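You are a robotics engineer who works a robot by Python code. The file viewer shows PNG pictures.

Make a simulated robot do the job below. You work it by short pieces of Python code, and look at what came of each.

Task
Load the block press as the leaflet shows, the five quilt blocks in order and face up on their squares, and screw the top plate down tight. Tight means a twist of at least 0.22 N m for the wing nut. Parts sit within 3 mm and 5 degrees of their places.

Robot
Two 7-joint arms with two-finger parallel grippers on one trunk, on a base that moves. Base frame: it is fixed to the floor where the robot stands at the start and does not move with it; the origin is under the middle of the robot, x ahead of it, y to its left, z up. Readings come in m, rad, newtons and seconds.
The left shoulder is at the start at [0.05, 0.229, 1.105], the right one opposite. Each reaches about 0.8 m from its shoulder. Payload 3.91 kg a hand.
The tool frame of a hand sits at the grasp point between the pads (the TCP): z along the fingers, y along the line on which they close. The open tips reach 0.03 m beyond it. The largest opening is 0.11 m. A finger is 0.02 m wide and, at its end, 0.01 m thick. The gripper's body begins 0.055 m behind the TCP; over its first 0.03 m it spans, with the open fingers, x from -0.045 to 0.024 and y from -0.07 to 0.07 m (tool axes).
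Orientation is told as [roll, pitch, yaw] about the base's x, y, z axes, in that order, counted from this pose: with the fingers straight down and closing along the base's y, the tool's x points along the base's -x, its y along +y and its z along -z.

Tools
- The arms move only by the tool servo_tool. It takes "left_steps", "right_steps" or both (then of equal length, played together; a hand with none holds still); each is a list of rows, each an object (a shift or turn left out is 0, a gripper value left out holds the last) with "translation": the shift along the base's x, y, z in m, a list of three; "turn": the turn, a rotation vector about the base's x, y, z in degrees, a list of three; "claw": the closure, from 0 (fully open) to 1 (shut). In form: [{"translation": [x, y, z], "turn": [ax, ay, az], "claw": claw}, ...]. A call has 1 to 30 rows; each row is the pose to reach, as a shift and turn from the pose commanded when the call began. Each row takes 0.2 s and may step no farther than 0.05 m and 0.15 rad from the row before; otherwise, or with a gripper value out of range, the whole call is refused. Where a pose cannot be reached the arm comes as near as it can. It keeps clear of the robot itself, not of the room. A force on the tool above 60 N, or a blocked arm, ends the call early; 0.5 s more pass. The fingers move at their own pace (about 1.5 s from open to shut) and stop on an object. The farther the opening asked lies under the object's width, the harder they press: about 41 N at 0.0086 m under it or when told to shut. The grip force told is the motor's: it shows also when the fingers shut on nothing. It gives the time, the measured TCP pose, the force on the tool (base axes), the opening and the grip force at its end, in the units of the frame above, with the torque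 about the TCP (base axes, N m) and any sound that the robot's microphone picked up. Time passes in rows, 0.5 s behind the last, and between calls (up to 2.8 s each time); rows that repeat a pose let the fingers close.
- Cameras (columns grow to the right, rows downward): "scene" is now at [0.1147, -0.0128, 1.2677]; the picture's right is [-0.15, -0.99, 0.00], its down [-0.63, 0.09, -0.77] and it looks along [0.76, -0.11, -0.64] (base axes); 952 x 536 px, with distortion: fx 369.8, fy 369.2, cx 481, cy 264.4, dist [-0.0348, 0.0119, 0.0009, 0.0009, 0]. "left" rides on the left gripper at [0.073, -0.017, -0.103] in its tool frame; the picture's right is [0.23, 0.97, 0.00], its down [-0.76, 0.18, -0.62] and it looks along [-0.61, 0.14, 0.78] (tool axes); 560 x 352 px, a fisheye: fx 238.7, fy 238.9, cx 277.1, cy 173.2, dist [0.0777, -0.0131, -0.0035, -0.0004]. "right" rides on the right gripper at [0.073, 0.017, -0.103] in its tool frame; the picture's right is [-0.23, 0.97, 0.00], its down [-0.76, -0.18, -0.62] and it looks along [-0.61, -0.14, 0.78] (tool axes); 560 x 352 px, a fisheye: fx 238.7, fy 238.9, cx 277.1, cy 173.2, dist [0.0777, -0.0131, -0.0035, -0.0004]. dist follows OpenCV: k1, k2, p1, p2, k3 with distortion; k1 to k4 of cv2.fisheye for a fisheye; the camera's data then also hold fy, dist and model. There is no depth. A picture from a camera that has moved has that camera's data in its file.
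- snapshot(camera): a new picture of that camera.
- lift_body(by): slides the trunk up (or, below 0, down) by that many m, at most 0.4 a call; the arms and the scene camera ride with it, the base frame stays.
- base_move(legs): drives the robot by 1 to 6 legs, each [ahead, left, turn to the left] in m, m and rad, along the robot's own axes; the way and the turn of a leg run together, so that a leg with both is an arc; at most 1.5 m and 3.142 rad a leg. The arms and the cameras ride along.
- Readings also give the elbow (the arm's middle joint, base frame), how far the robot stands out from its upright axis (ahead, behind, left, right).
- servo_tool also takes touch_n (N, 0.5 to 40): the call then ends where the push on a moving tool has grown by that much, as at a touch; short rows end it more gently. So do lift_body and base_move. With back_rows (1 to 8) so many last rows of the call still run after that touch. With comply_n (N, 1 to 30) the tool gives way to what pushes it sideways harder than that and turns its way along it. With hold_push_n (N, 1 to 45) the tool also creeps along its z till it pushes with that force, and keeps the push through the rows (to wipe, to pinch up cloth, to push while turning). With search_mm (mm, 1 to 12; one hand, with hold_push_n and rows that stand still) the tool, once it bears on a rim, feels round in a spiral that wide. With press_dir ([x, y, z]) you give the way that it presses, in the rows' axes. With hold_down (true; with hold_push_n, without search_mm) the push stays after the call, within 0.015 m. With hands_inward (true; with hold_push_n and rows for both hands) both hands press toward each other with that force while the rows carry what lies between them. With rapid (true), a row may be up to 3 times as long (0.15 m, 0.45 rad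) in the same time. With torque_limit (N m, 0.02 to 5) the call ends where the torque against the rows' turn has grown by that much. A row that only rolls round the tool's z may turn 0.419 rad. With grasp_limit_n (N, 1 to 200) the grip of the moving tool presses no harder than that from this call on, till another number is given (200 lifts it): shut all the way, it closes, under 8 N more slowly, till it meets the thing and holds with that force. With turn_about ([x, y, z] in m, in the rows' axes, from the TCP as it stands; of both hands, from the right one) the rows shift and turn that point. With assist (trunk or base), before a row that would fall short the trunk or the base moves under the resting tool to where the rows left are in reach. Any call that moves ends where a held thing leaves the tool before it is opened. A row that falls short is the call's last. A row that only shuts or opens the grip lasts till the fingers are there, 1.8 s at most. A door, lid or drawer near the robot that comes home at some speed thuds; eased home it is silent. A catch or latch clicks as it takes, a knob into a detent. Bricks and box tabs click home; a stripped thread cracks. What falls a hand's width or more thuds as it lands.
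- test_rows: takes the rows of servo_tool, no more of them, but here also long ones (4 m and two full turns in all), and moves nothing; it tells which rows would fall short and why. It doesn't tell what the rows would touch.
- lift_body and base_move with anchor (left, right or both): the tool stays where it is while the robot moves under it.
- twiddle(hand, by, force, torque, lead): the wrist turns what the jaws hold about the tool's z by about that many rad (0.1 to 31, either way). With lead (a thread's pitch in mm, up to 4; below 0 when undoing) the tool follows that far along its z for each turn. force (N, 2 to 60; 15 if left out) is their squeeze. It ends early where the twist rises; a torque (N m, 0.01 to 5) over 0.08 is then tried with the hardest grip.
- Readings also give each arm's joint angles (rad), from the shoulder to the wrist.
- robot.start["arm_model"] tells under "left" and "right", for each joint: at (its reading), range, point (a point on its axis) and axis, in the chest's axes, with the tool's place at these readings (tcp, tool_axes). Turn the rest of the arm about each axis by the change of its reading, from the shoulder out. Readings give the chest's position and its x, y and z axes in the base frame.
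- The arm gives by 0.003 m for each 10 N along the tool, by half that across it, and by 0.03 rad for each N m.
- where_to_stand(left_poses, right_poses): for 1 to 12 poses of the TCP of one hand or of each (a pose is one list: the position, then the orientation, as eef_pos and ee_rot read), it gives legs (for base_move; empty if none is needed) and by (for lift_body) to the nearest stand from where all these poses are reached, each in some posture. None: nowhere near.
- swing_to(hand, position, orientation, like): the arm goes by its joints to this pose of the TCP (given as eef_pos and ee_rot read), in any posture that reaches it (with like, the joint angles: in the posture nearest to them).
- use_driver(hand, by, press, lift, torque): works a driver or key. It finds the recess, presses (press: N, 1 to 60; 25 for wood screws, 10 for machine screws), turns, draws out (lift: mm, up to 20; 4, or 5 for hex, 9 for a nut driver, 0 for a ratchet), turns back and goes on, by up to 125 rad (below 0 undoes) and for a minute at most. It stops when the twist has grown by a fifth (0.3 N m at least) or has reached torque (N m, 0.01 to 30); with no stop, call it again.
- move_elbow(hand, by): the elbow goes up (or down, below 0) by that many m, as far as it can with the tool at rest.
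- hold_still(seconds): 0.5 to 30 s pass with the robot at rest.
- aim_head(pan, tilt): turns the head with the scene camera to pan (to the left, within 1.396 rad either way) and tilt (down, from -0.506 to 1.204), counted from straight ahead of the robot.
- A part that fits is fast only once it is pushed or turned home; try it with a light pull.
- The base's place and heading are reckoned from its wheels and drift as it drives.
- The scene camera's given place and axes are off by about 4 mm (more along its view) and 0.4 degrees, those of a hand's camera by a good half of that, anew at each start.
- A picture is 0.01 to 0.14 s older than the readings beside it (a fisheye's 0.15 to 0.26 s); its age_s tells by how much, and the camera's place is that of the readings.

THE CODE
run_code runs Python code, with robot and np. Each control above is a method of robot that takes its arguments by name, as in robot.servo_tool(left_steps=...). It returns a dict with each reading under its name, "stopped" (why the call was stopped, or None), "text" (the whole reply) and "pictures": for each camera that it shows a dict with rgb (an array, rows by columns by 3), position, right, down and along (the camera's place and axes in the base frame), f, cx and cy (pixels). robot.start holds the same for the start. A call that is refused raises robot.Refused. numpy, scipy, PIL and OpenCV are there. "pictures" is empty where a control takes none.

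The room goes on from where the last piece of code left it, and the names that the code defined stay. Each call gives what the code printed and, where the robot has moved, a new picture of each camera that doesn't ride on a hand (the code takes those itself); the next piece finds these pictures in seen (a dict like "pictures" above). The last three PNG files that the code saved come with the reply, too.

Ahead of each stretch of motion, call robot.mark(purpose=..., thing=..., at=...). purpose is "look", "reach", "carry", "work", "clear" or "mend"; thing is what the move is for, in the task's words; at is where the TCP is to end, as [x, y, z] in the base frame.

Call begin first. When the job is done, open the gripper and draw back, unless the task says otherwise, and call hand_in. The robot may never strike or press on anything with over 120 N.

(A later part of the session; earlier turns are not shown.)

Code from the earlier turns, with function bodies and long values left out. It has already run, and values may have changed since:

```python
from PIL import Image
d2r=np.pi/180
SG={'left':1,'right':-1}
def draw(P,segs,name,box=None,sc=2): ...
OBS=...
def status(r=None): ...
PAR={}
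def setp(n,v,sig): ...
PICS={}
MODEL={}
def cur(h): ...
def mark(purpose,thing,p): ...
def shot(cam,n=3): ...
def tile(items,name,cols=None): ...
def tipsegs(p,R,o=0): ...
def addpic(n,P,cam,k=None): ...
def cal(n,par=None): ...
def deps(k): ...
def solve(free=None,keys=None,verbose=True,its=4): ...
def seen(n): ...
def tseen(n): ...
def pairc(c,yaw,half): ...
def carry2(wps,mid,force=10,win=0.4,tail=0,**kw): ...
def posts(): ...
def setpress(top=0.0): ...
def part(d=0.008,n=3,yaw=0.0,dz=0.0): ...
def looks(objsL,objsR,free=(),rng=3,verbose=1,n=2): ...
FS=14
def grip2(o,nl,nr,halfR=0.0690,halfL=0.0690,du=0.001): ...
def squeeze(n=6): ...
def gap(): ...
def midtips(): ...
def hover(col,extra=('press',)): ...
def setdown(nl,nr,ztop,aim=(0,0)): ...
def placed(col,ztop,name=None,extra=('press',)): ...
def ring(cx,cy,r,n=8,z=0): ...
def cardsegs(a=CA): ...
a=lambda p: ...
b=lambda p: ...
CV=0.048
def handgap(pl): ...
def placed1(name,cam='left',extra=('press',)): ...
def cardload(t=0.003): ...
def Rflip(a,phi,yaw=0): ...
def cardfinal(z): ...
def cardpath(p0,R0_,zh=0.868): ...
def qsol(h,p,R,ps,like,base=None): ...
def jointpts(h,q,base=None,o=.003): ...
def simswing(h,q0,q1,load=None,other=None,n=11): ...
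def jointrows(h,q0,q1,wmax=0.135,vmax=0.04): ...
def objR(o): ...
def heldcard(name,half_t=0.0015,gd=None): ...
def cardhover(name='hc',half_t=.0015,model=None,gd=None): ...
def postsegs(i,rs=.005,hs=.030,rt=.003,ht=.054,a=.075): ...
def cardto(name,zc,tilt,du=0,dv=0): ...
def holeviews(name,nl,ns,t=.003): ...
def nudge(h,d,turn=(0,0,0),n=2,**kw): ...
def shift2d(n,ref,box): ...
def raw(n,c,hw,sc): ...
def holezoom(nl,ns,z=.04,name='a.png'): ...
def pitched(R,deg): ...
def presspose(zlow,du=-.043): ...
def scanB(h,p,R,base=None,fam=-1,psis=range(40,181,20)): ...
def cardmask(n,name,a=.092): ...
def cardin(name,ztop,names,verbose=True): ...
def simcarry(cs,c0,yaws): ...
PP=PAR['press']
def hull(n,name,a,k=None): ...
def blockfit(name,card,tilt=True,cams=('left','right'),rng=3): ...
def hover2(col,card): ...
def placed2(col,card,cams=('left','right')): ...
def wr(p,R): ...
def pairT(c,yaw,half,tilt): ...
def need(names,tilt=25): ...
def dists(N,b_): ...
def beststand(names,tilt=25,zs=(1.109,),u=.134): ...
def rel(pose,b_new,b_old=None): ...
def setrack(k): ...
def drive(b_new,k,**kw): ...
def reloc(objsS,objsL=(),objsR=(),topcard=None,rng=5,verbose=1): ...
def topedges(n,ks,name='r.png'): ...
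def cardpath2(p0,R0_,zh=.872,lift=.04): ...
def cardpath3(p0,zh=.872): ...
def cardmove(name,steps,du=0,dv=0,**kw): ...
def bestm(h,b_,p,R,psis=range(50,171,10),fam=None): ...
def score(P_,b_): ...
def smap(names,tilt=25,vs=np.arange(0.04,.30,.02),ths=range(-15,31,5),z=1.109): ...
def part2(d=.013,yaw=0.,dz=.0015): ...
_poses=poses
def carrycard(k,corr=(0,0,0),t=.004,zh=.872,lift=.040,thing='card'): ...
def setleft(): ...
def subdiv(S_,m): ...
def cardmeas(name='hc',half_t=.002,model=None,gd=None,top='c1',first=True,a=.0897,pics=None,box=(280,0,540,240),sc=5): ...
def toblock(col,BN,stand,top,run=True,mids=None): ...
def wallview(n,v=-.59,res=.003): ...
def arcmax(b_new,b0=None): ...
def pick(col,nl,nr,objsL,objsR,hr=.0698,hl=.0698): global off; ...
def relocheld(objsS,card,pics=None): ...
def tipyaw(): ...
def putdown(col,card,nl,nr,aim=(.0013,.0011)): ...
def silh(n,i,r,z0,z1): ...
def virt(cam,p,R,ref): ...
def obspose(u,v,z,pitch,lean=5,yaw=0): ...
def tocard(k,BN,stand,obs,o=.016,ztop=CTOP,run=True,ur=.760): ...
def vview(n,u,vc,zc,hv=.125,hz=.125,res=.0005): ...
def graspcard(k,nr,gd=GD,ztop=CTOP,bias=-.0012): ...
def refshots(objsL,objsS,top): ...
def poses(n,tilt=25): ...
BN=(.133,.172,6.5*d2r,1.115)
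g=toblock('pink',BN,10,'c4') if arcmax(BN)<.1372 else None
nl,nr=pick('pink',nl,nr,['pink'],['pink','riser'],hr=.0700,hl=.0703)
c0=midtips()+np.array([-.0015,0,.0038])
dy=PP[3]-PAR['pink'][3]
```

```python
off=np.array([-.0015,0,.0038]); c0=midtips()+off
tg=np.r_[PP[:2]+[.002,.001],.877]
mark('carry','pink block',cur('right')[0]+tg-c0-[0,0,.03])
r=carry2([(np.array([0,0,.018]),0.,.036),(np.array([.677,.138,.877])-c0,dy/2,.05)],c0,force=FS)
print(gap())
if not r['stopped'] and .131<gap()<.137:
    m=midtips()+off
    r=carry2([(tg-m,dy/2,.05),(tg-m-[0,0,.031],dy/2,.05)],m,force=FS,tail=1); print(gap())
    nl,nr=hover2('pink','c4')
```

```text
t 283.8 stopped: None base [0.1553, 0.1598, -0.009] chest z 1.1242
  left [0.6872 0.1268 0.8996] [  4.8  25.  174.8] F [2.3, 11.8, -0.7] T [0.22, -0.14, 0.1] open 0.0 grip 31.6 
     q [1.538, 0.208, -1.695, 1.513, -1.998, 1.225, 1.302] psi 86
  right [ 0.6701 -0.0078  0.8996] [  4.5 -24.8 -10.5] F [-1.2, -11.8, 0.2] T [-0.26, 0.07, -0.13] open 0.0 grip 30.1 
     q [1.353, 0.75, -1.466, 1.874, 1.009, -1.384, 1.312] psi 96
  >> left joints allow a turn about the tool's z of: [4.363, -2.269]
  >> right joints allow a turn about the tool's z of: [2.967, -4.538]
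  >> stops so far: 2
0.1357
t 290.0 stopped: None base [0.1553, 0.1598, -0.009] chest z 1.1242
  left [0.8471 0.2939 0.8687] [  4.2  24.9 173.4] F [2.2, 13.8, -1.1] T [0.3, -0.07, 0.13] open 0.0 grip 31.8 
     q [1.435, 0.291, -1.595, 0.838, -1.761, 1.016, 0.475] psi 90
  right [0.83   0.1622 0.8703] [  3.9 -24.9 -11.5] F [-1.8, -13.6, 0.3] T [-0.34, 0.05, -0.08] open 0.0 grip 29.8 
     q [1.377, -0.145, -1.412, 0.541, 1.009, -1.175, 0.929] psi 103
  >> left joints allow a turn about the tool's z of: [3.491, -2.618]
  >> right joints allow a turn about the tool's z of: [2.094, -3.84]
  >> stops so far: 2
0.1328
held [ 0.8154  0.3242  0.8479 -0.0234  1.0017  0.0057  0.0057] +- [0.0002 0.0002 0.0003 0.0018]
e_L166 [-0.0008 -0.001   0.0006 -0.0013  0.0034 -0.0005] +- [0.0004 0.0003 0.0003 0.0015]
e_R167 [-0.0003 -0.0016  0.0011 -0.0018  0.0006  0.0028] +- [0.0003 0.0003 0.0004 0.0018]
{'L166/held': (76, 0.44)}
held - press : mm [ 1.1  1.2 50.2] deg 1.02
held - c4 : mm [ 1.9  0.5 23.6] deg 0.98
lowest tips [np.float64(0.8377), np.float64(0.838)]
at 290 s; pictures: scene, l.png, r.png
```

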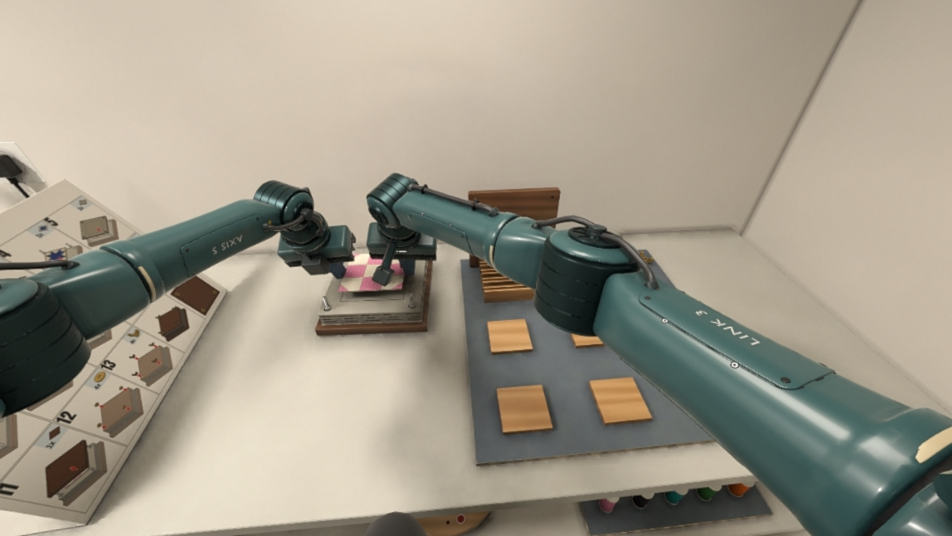

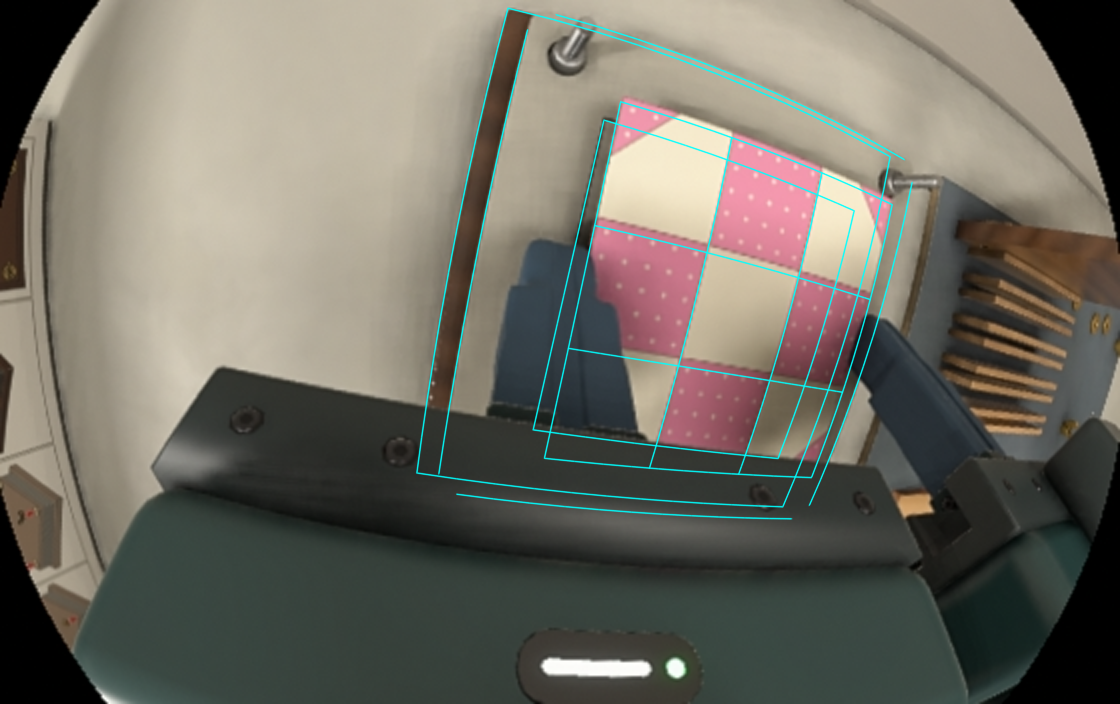

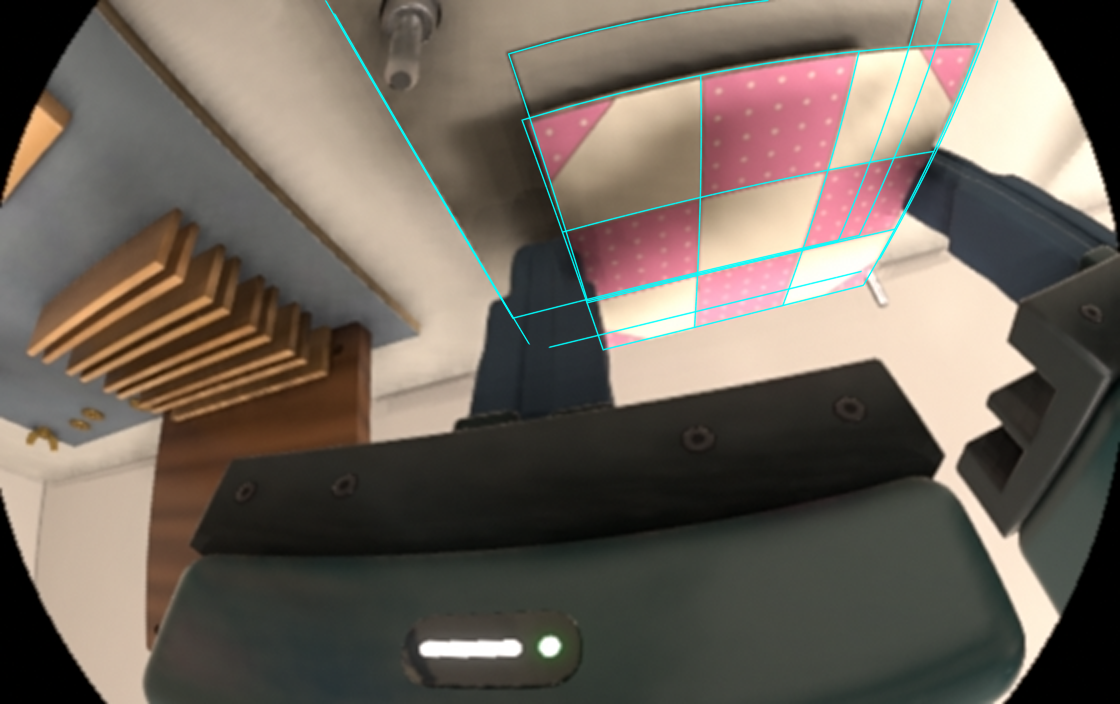

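```python
squeeze(2)
m=midtips()+off; setp('held',[*(m+[.001,0,0]),PAR['held'][3],1.002,0,0],[.01,.01,.01,.05,.0005,.05,.05]); MODEL['held']=MODEL['pink']
nl,nr=blockfit('held','c4',rng=5); print([round((tseen(n)[0]+tseen(n)[1][:,2]*.03)[2]-.005,4) for n in (nl,nr)])
```

```text
squeeze [[1.7, 14.3, -0.1], [-2.2, -13.7, -0.7]] 0.1327
held [ 0.8173  0.3239  0.8458 -0.0287  1.0019  0.0068 -0.    ] +- [0.0002 0.0001 0.0002 0.0018]
e_L168 [-0.0019 -0.001  -0.0008 -0.0015 -0.0006 -0.0001] +- [0.0003 0.0003 0.0003 0.0015]
e_R169 [-0.0003 -0.0018  0.0001 -0.0002  0.0008 -0.0017] +- [0.0002 0.0003 0.0003 0.0016]
{'L168/held': (125, 0.46)}
held - press : mm [ 3.   1.  48.1] deg 0.71
held - c4 : mm [ 3.8  0.2 21.5] deg 0.68
[np.float64(0.8362), np.float64(0.8367)]
at 291 s; pictures: scene, l.png, r.png
```

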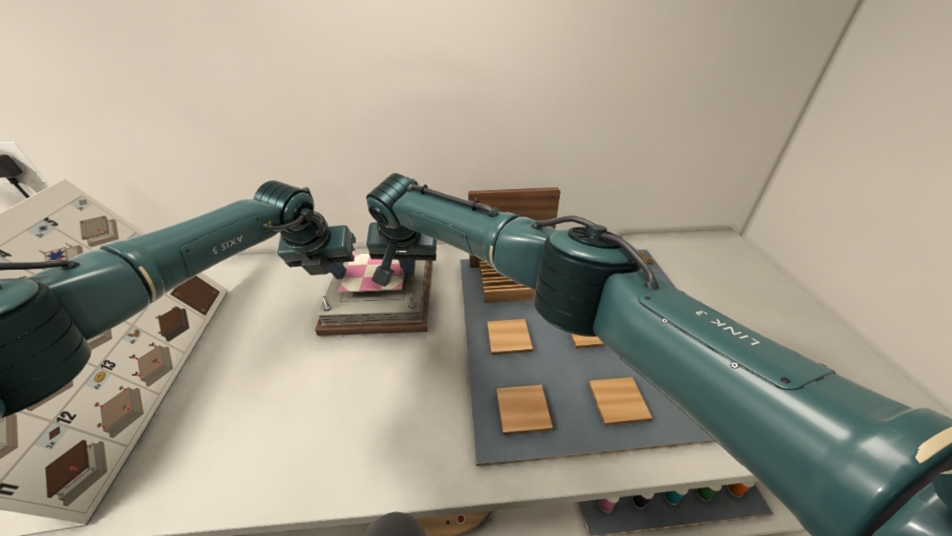

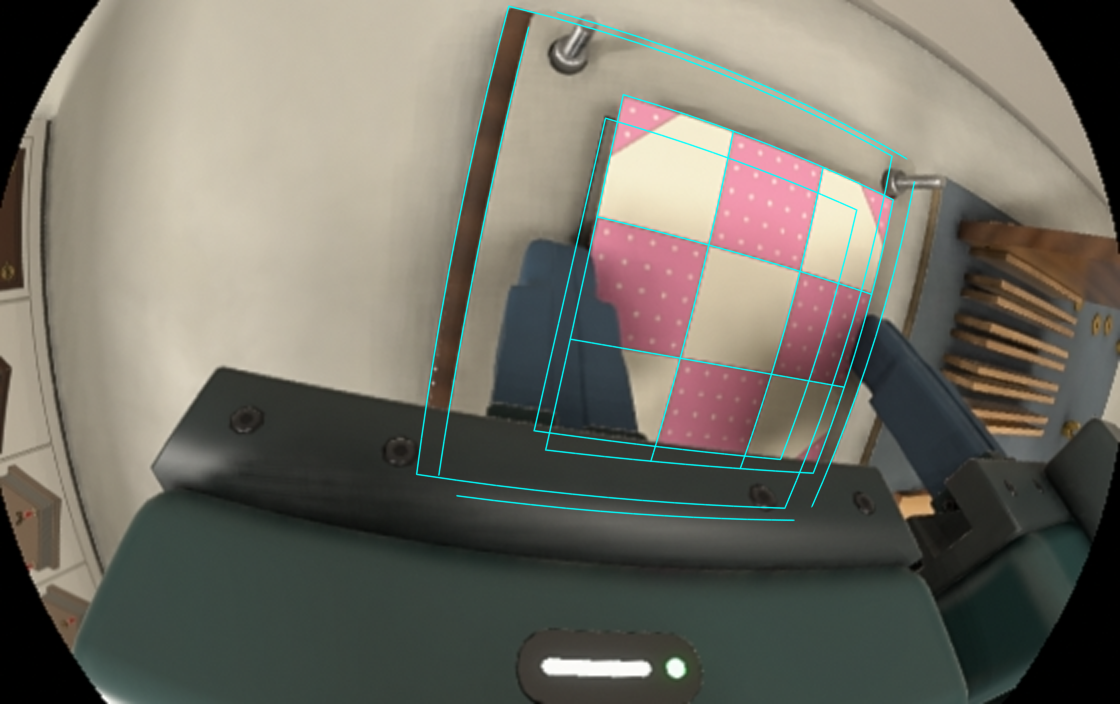

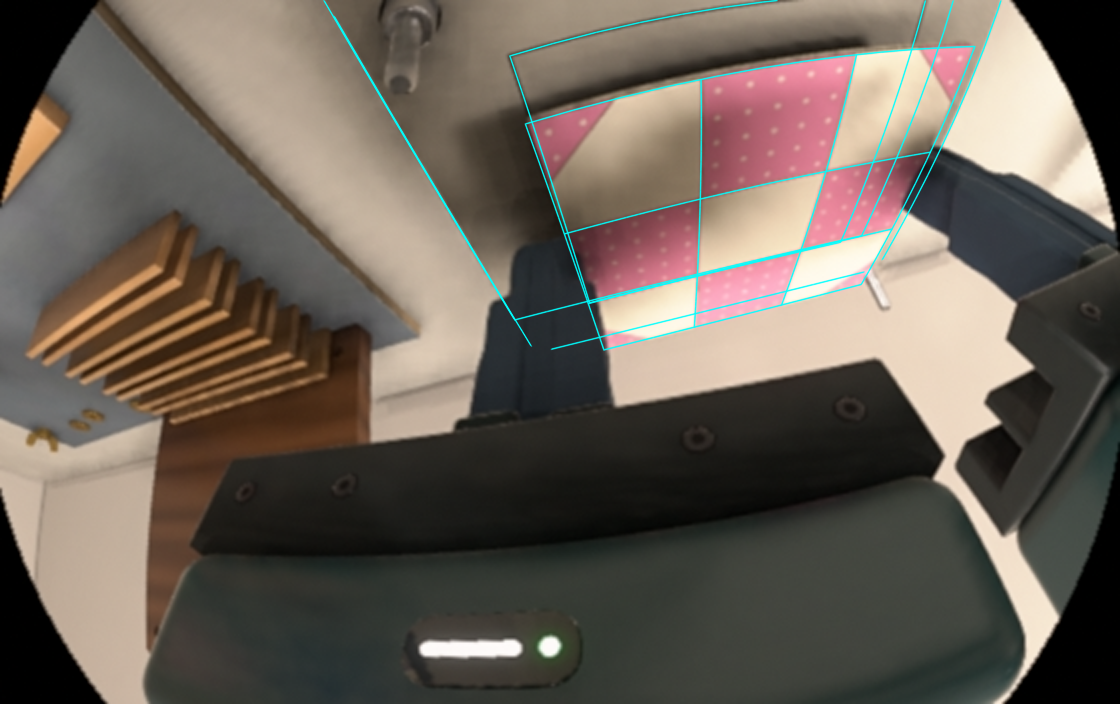

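```python
PAR['held'][3]-=.004
nl,nr=putdown('pink','c4',nl,nr,aim=(.0017,.0010))
```

```text
shift [-0.0013  0.     -0.0105]
t 292.4 stopped: None base [0.1553, 0.1598, -0.009] chest z 1.1242
  left [0.8479 0.2937 0.8585] [  4.5  24.9 173. ] F [2.1, 13.1, -0.4] T [0.32, -0.09, 0.12] open 0.0 grip 31.0 
     q [1.415, 0.288, -1.592, 0.822, -1.756, 0.997, 0.45] psi 90
  right [0.8279 0.1615 0.8599] [  4.2 -24.9 -12.3] F [-2.6, -13.8, -0.1] T [-0.26, 0.11, -0.11] open 0.0 grip 29.8 
     q [1.358, -0.148, -1.415, 0.536, 0.995, -1.161, 0.948] psi 103
  >> left joints allow a turn about the tool's z of: [3.316, -2.618]
  >> right joints allow a turn about the tool's z of: [2.094, -4.014]
  >> stops so far: 2
0.1413
pink_in [ 0.8146  0.3236  0.8273 -0.0539  1.0016] +- [0.0002 0.0001 0.0002 0.0018]
e_L170 [-0.0005 -0.0003 -0.0013  0.001   0.0001  0.0007] +- [0.0004 0.0003 0.0003 0.0016]
e_R171 [ 0.0002  0.0008 -0.0015  0.0009 -0.0015 -0.0021] +- [0.0003 0.0003 0.0003 0.0014]
{'L170/pink_in': (125, 0.49), 'R171/pink_in': (147, 0.42)}
pink_in - press : mm [ 0.3  0.6 29.6] deg -0.73
pink_in - c4 : mm [ 1.1 -0.1  3. ] deg -0.76
at 294 s; pictures: scene, l.png, r.png
```

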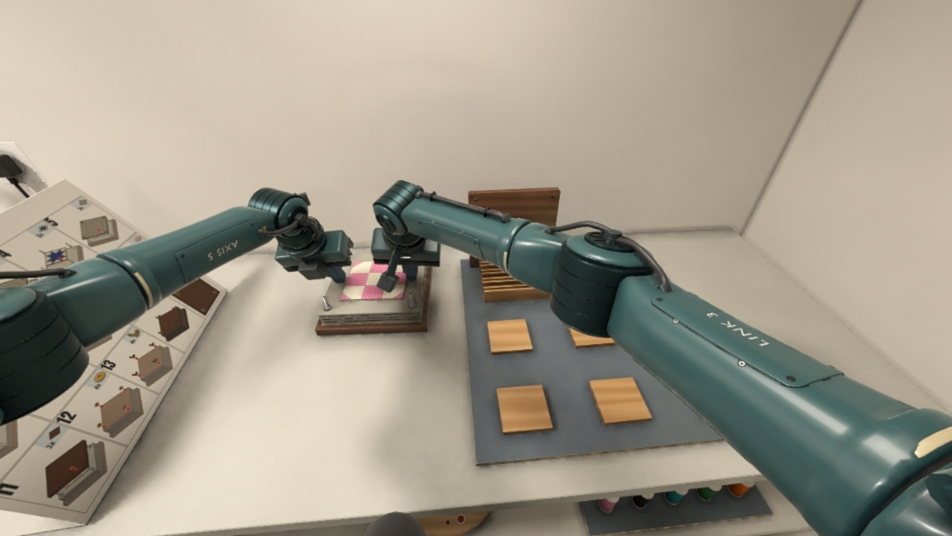

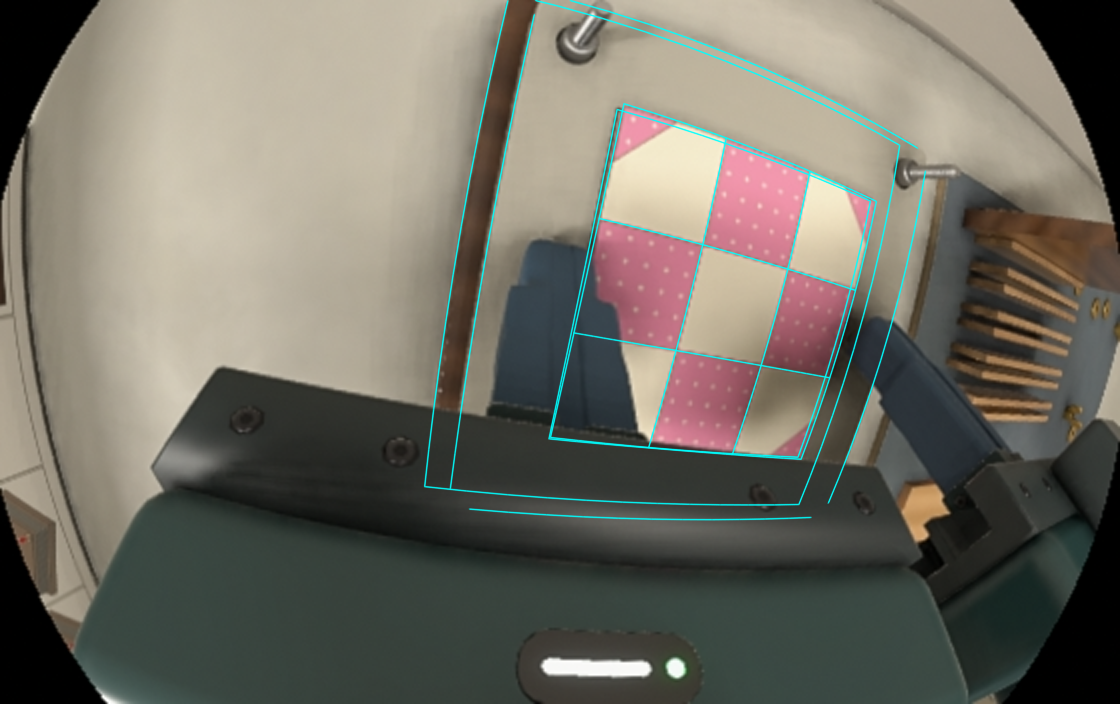

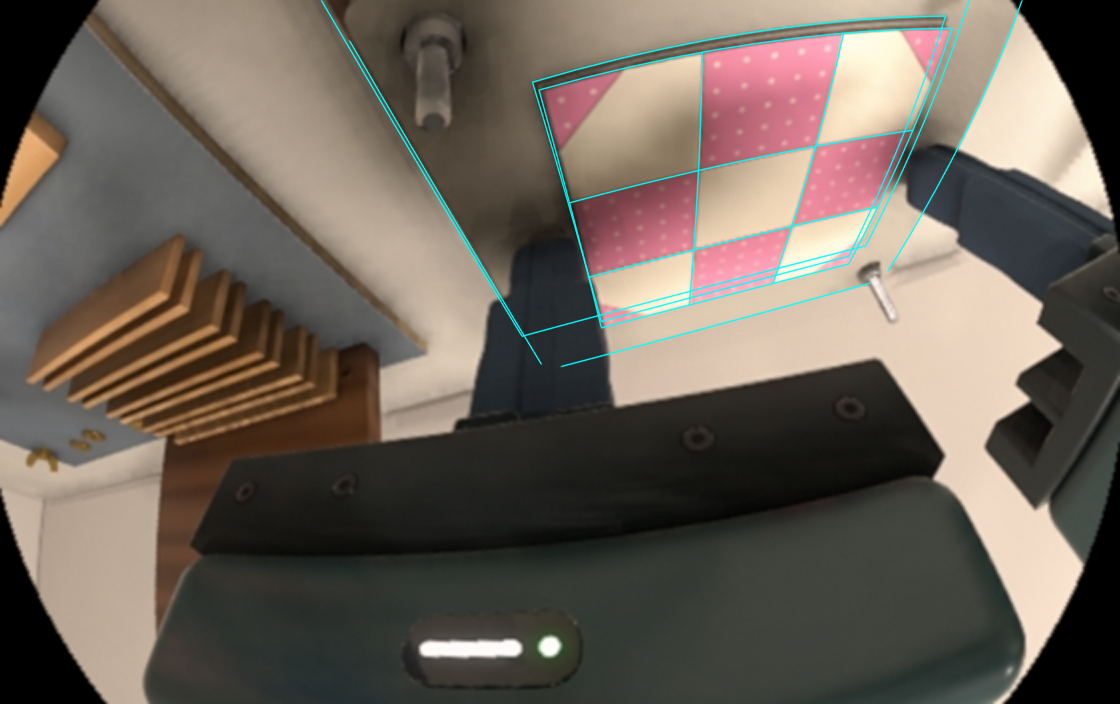

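```python
import inspect
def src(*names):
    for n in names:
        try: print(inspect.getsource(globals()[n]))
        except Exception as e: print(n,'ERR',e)
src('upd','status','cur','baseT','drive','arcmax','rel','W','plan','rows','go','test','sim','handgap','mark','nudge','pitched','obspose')
status()
```

```text
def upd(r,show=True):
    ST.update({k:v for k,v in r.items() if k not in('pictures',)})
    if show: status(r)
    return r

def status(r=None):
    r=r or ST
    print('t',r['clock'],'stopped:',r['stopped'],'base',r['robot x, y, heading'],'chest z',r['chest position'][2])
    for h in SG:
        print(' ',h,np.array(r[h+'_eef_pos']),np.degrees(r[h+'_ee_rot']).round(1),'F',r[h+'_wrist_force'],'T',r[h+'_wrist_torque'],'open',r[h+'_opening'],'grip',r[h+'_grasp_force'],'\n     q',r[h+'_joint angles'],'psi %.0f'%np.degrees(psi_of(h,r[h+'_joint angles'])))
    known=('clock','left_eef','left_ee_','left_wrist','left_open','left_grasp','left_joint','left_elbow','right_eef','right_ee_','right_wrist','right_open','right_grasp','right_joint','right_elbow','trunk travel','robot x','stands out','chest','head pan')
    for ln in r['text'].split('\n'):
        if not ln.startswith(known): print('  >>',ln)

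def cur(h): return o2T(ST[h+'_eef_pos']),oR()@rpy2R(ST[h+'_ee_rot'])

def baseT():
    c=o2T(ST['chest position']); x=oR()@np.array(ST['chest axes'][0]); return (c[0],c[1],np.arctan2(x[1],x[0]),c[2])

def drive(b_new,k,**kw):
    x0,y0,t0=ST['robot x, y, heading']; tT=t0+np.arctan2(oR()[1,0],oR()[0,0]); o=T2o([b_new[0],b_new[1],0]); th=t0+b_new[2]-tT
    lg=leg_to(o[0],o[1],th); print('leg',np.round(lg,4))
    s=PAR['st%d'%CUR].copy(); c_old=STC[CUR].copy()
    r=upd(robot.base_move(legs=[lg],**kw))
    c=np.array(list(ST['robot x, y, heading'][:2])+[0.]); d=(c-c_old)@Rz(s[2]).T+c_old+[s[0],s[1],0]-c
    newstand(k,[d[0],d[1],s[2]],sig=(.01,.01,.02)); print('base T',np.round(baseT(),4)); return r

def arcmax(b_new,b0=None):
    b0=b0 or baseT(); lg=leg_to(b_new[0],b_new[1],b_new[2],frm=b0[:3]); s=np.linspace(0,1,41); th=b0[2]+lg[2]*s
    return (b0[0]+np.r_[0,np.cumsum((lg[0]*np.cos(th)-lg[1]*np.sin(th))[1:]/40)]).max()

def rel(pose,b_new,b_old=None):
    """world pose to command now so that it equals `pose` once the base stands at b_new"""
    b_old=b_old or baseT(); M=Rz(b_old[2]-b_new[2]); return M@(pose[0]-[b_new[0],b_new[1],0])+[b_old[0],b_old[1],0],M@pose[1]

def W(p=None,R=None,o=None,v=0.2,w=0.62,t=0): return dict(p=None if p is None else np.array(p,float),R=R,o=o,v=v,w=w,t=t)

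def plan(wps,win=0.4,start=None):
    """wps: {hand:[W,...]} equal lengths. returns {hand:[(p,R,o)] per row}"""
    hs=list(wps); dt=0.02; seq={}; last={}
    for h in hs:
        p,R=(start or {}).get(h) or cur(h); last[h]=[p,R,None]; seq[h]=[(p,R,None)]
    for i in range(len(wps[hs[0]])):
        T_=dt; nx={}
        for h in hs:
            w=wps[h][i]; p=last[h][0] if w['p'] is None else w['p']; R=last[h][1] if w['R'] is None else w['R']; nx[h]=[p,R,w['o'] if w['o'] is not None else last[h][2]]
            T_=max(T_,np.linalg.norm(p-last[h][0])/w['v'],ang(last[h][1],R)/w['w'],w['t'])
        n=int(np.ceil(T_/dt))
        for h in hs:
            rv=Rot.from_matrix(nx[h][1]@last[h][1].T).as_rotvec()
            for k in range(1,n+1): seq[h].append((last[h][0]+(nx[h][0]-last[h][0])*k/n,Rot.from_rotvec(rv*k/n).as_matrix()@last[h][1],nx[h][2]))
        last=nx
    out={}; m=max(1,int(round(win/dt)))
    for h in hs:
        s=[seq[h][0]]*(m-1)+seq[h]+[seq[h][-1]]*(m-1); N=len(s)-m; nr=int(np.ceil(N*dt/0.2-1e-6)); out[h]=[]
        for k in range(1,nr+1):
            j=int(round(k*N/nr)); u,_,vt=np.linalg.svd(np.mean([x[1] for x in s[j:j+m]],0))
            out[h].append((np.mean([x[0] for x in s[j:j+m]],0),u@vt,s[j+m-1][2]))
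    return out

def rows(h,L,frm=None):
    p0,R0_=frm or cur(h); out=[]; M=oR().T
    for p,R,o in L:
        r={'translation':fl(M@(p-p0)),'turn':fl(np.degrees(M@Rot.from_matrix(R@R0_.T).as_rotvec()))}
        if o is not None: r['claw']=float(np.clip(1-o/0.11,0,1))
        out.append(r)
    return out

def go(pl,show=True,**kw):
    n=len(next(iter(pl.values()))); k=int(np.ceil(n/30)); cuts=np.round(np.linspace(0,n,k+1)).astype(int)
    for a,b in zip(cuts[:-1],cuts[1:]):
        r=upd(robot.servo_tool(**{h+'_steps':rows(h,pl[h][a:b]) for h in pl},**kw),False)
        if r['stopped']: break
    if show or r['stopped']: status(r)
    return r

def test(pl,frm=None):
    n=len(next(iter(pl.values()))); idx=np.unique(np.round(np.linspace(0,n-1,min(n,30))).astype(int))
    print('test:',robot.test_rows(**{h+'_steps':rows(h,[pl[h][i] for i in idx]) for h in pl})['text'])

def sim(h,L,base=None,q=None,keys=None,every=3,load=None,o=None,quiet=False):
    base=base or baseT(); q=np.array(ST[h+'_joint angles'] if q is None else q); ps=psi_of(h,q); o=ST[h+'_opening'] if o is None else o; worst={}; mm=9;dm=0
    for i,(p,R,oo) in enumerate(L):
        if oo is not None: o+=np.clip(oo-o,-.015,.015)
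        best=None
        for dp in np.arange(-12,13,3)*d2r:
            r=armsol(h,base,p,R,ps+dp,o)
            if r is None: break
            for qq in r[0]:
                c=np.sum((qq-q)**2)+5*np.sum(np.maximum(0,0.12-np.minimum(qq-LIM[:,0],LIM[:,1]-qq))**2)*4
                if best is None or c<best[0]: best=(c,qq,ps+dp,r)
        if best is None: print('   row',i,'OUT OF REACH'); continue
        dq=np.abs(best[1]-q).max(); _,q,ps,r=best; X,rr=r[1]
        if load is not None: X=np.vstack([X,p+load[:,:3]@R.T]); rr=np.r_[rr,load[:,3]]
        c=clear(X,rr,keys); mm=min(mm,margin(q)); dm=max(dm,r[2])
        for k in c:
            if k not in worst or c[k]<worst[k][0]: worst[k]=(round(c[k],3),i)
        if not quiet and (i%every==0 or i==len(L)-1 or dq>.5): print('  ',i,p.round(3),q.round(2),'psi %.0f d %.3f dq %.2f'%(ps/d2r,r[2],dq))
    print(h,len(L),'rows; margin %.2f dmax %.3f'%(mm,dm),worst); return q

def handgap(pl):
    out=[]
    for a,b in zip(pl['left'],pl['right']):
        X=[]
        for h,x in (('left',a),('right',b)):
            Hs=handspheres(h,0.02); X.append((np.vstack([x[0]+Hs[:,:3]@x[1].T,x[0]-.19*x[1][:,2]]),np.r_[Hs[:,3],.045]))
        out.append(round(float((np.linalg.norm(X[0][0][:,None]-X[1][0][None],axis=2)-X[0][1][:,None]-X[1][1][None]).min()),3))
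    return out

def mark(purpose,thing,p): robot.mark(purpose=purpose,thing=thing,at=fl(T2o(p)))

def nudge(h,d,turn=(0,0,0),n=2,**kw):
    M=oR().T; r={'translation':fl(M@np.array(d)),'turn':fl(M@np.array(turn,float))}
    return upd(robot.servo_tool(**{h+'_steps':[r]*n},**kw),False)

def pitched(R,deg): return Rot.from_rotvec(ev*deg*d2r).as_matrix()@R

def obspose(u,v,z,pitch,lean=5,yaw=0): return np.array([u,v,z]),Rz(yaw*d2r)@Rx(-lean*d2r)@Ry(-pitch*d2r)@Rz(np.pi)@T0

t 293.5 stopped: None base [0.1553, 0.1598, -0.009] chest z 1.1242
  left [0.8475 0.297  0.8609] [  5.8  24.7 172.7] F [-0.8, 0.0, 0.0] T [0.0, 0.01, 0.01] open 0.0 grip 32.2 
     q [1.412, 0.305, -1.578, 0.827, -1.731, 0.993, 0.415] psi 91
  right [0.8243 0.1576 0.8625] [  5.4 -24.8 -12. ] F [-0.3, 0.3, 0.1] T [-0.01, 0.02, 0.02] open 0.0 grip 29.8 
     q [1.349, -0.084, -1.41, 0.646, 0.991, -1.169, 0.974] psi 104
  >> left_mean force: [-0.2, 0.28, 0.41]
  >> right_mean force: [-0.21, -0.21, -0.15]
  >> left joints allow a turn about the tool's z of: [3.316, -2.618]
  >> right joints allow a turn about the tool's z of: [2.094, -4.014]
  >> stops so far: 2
at 294 s; pictures: none, as the robot has not moved
```

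```python
ns=shot('scene',4)
draw(cal(ns),[],'a.png',None,1.6)
draw(cal(ns),[],'b.png',(440,120,800,340),4)
```

```text
at 294 s; pictures: a.png, b.png
```

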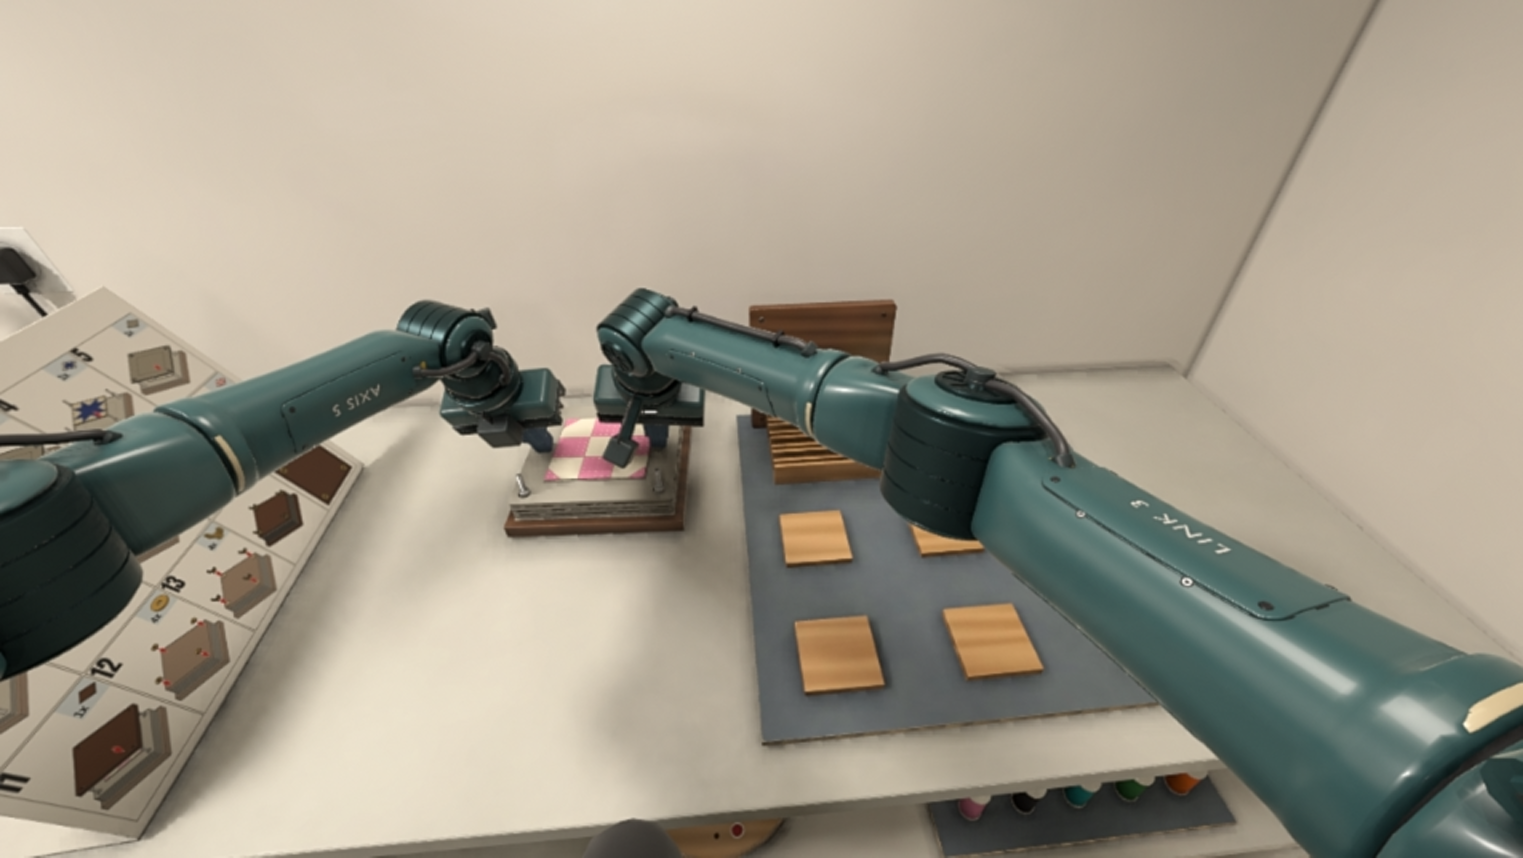

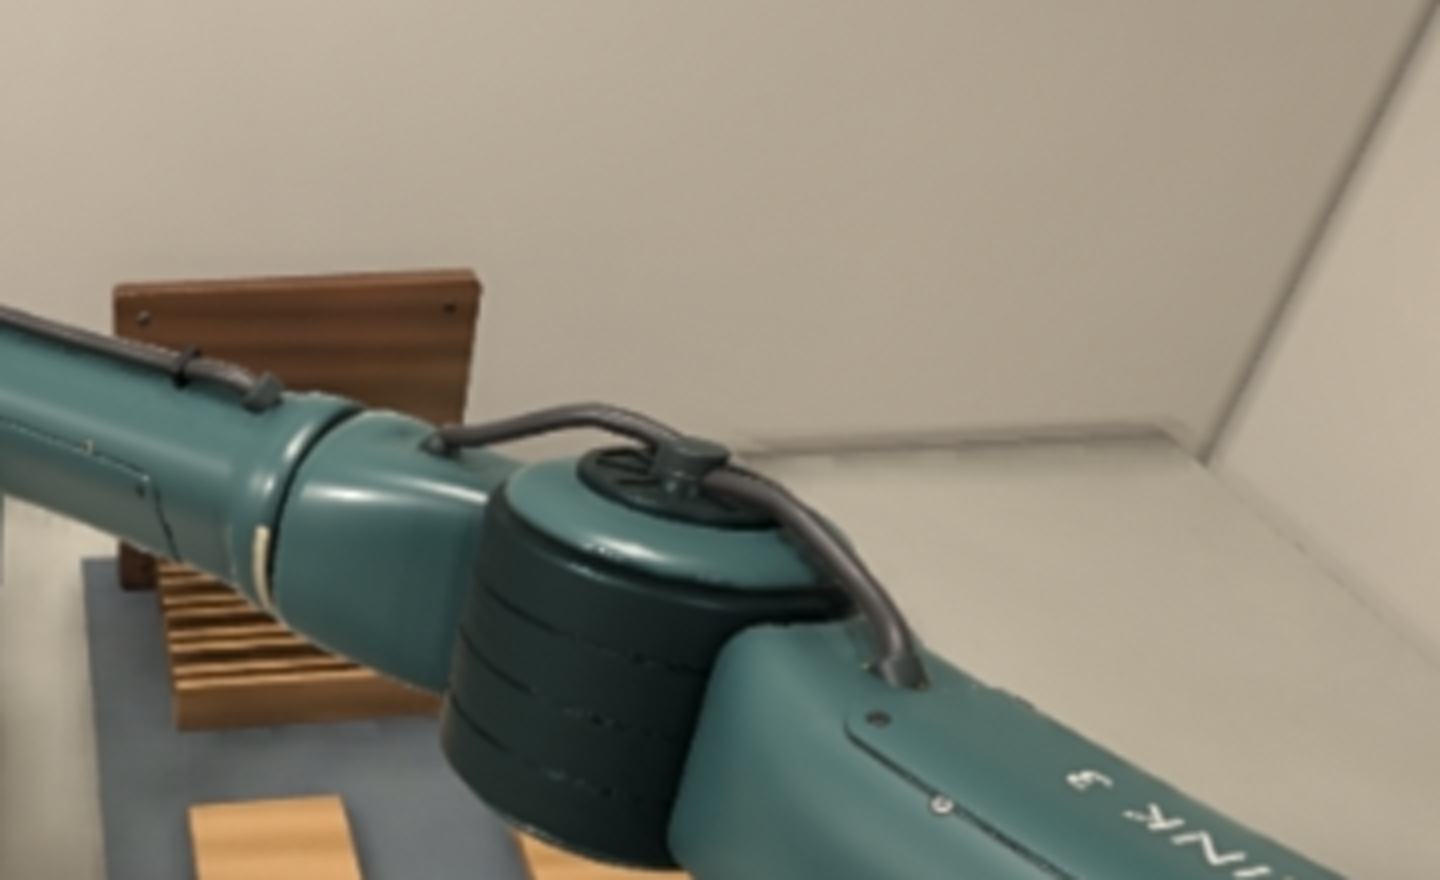

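```python
ns=shot('scene',8)
Image.fromarray(vview(ns,.885,CV,.90,.11,.085,.0002)).save('a.png')
draw(cal(ns),[],'b.png',(0,250,240,536),4)
print([k for k in PICS][-30:])
print([ (k,PICS[k]['st']) for k in PICS if k[0]=='R'])
```

```text
['L144', 'R145', 'L146', 'R147', 'S148', 'L149', 'R150', 'S151', 'L152', 'L153', 'S154', 'L155', 'S156', 'L157', 'S158', 'L159', 'S160', 'S161', 'L162', 'R163', 'L164', 'R165', 'L166', 'R167', 'L168', 'R169', 'L170', 'R171', 'S172', 'S173']
[('R0', 0), ('R2', 1), ('R15', 1), ('R18', 1), ('R20', 1), ('R22', 1), ('R24', 1), ('R26', 1), ('R29', 1), ('R31', 1), ('R33', 1), ('R35', 1), ('R37', 1), ('R39', 1), ('R41', 1), ('R43', 1), ('R45', 1), ('R48', 1), ('R51', 1), ('R56', 1), ('R59', 1), ('R62', 1), ('R65', 1), ('R68', 1), ('R71', 1), ('R79', 1), ('R81', 1), ('R84', 1), ('R86', 1), ('R89', 2), ('R100', 3), ('R102', 3), ('R105', 3), ('R110', 4), ('R112', 4), ('R113', 4), ('R115', 4), ('R118', 5), ('R119', 5), ('R134', 6), ('R137', 7), ('R139', 7), ('R145', 8), ('R147', 8), ('R150', 9), ('R163', 10), ('R165', 10), ('R167', 10), ('R169', 10), ('R171', 10)]
at 294 s; pictures: a.png, b.png
```

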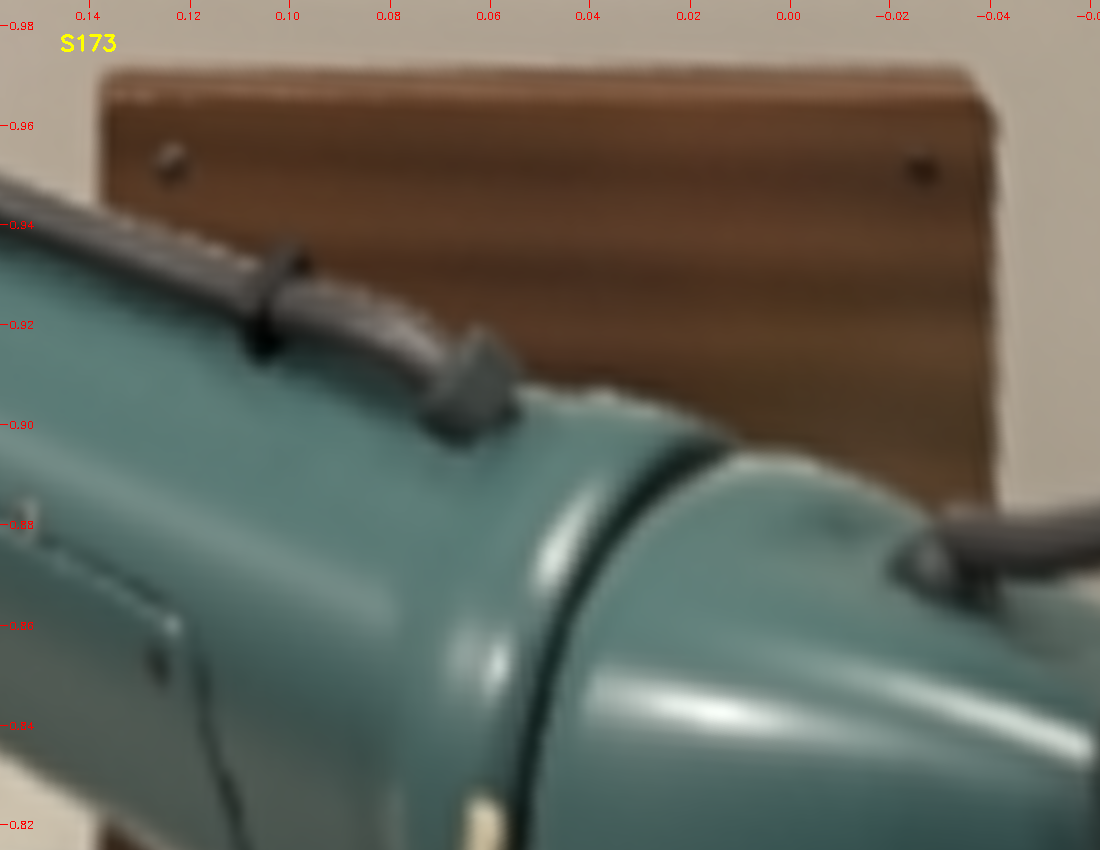

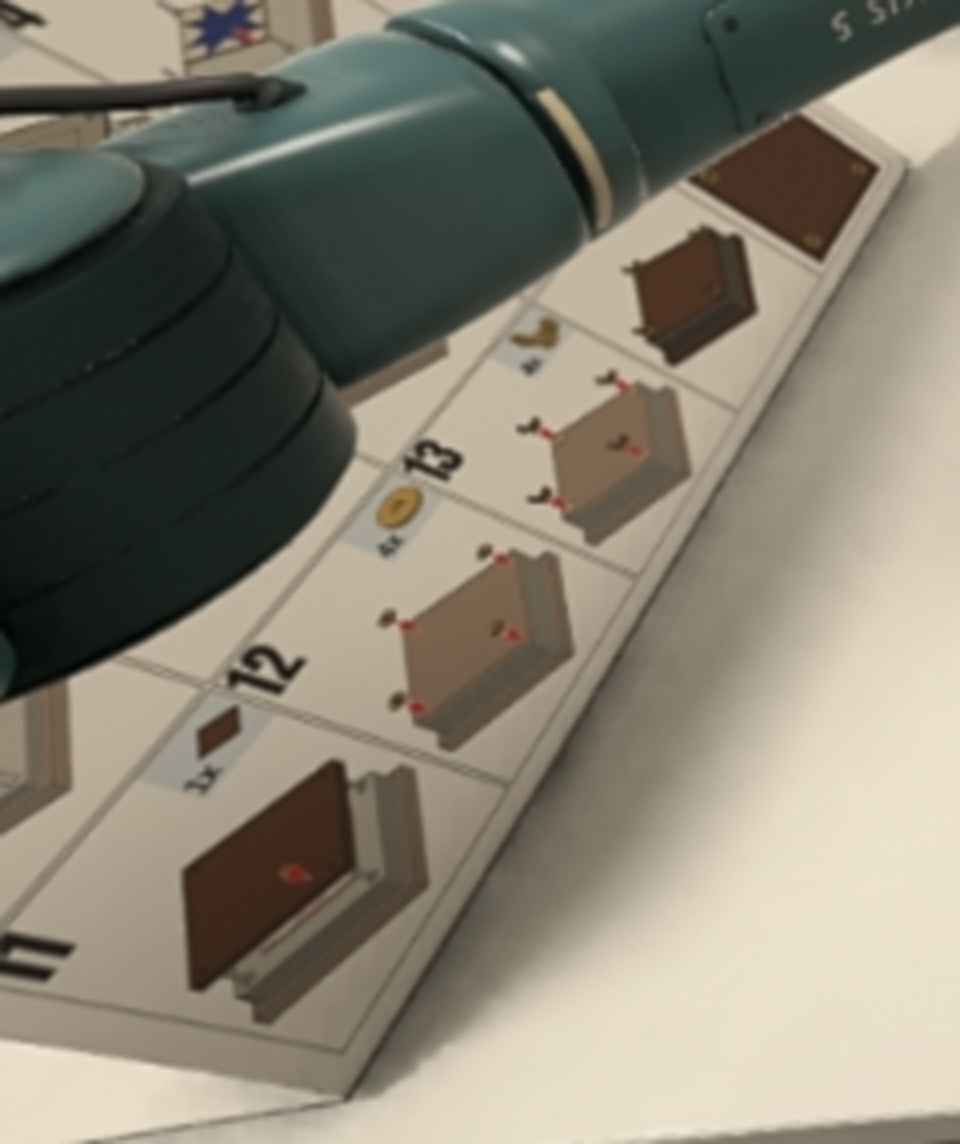

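```python
for n in ['R150','R137','R139','R163','R171','R147']:
    P=cal(n); print(n,P['position'].round(3),P['along'].round(2))
tile([(cal(n),[],None,1.4) for n in ['R150','R139','R163','R171']],'a.png',2)
for n in PICS:
    if n[0]=='S' and PICS[n]['st']>=9: print(n,PICS[n]['st'],cal(n)['position'].round(3))
```

```text
R150 [0.757 0.119 1.106] [ 0.03 -0.61 -0.79]
R137 [ 0.399 -0.27   0.91 ] [ 0.88 -0.11 -0.46]
R139 [ 0.419 -0.262  0.883] [ 0.88 -0.12 -0.46]
R163 [ 0.423 -0.113  0.91 ] [ 0.88 -0.11 -0.46]
R171 [0.694 0.272 0.922] [ 0.88 -0.15 -0.46]
R147 [0.692 0.272 0.916] [ 0.88 -0.14 -0.46]
S148 9 [0.244 0.258 1.285]
S151 9 [0.244 0.258 1.285]
S154 9 [0.244 0.258 1.285]
S156 9 [0.244 0.258 1.283]
S158 9 [0.244 0.258 1.286]
S160 9 [0.244 0.258 1.286]
S161 10 [0.25  0.173 1.288]
S172 10 [0.25  0.173 1.287]
S173 10 [0.25  0.173 1.287]
at 294 s; pictures: a.png
```

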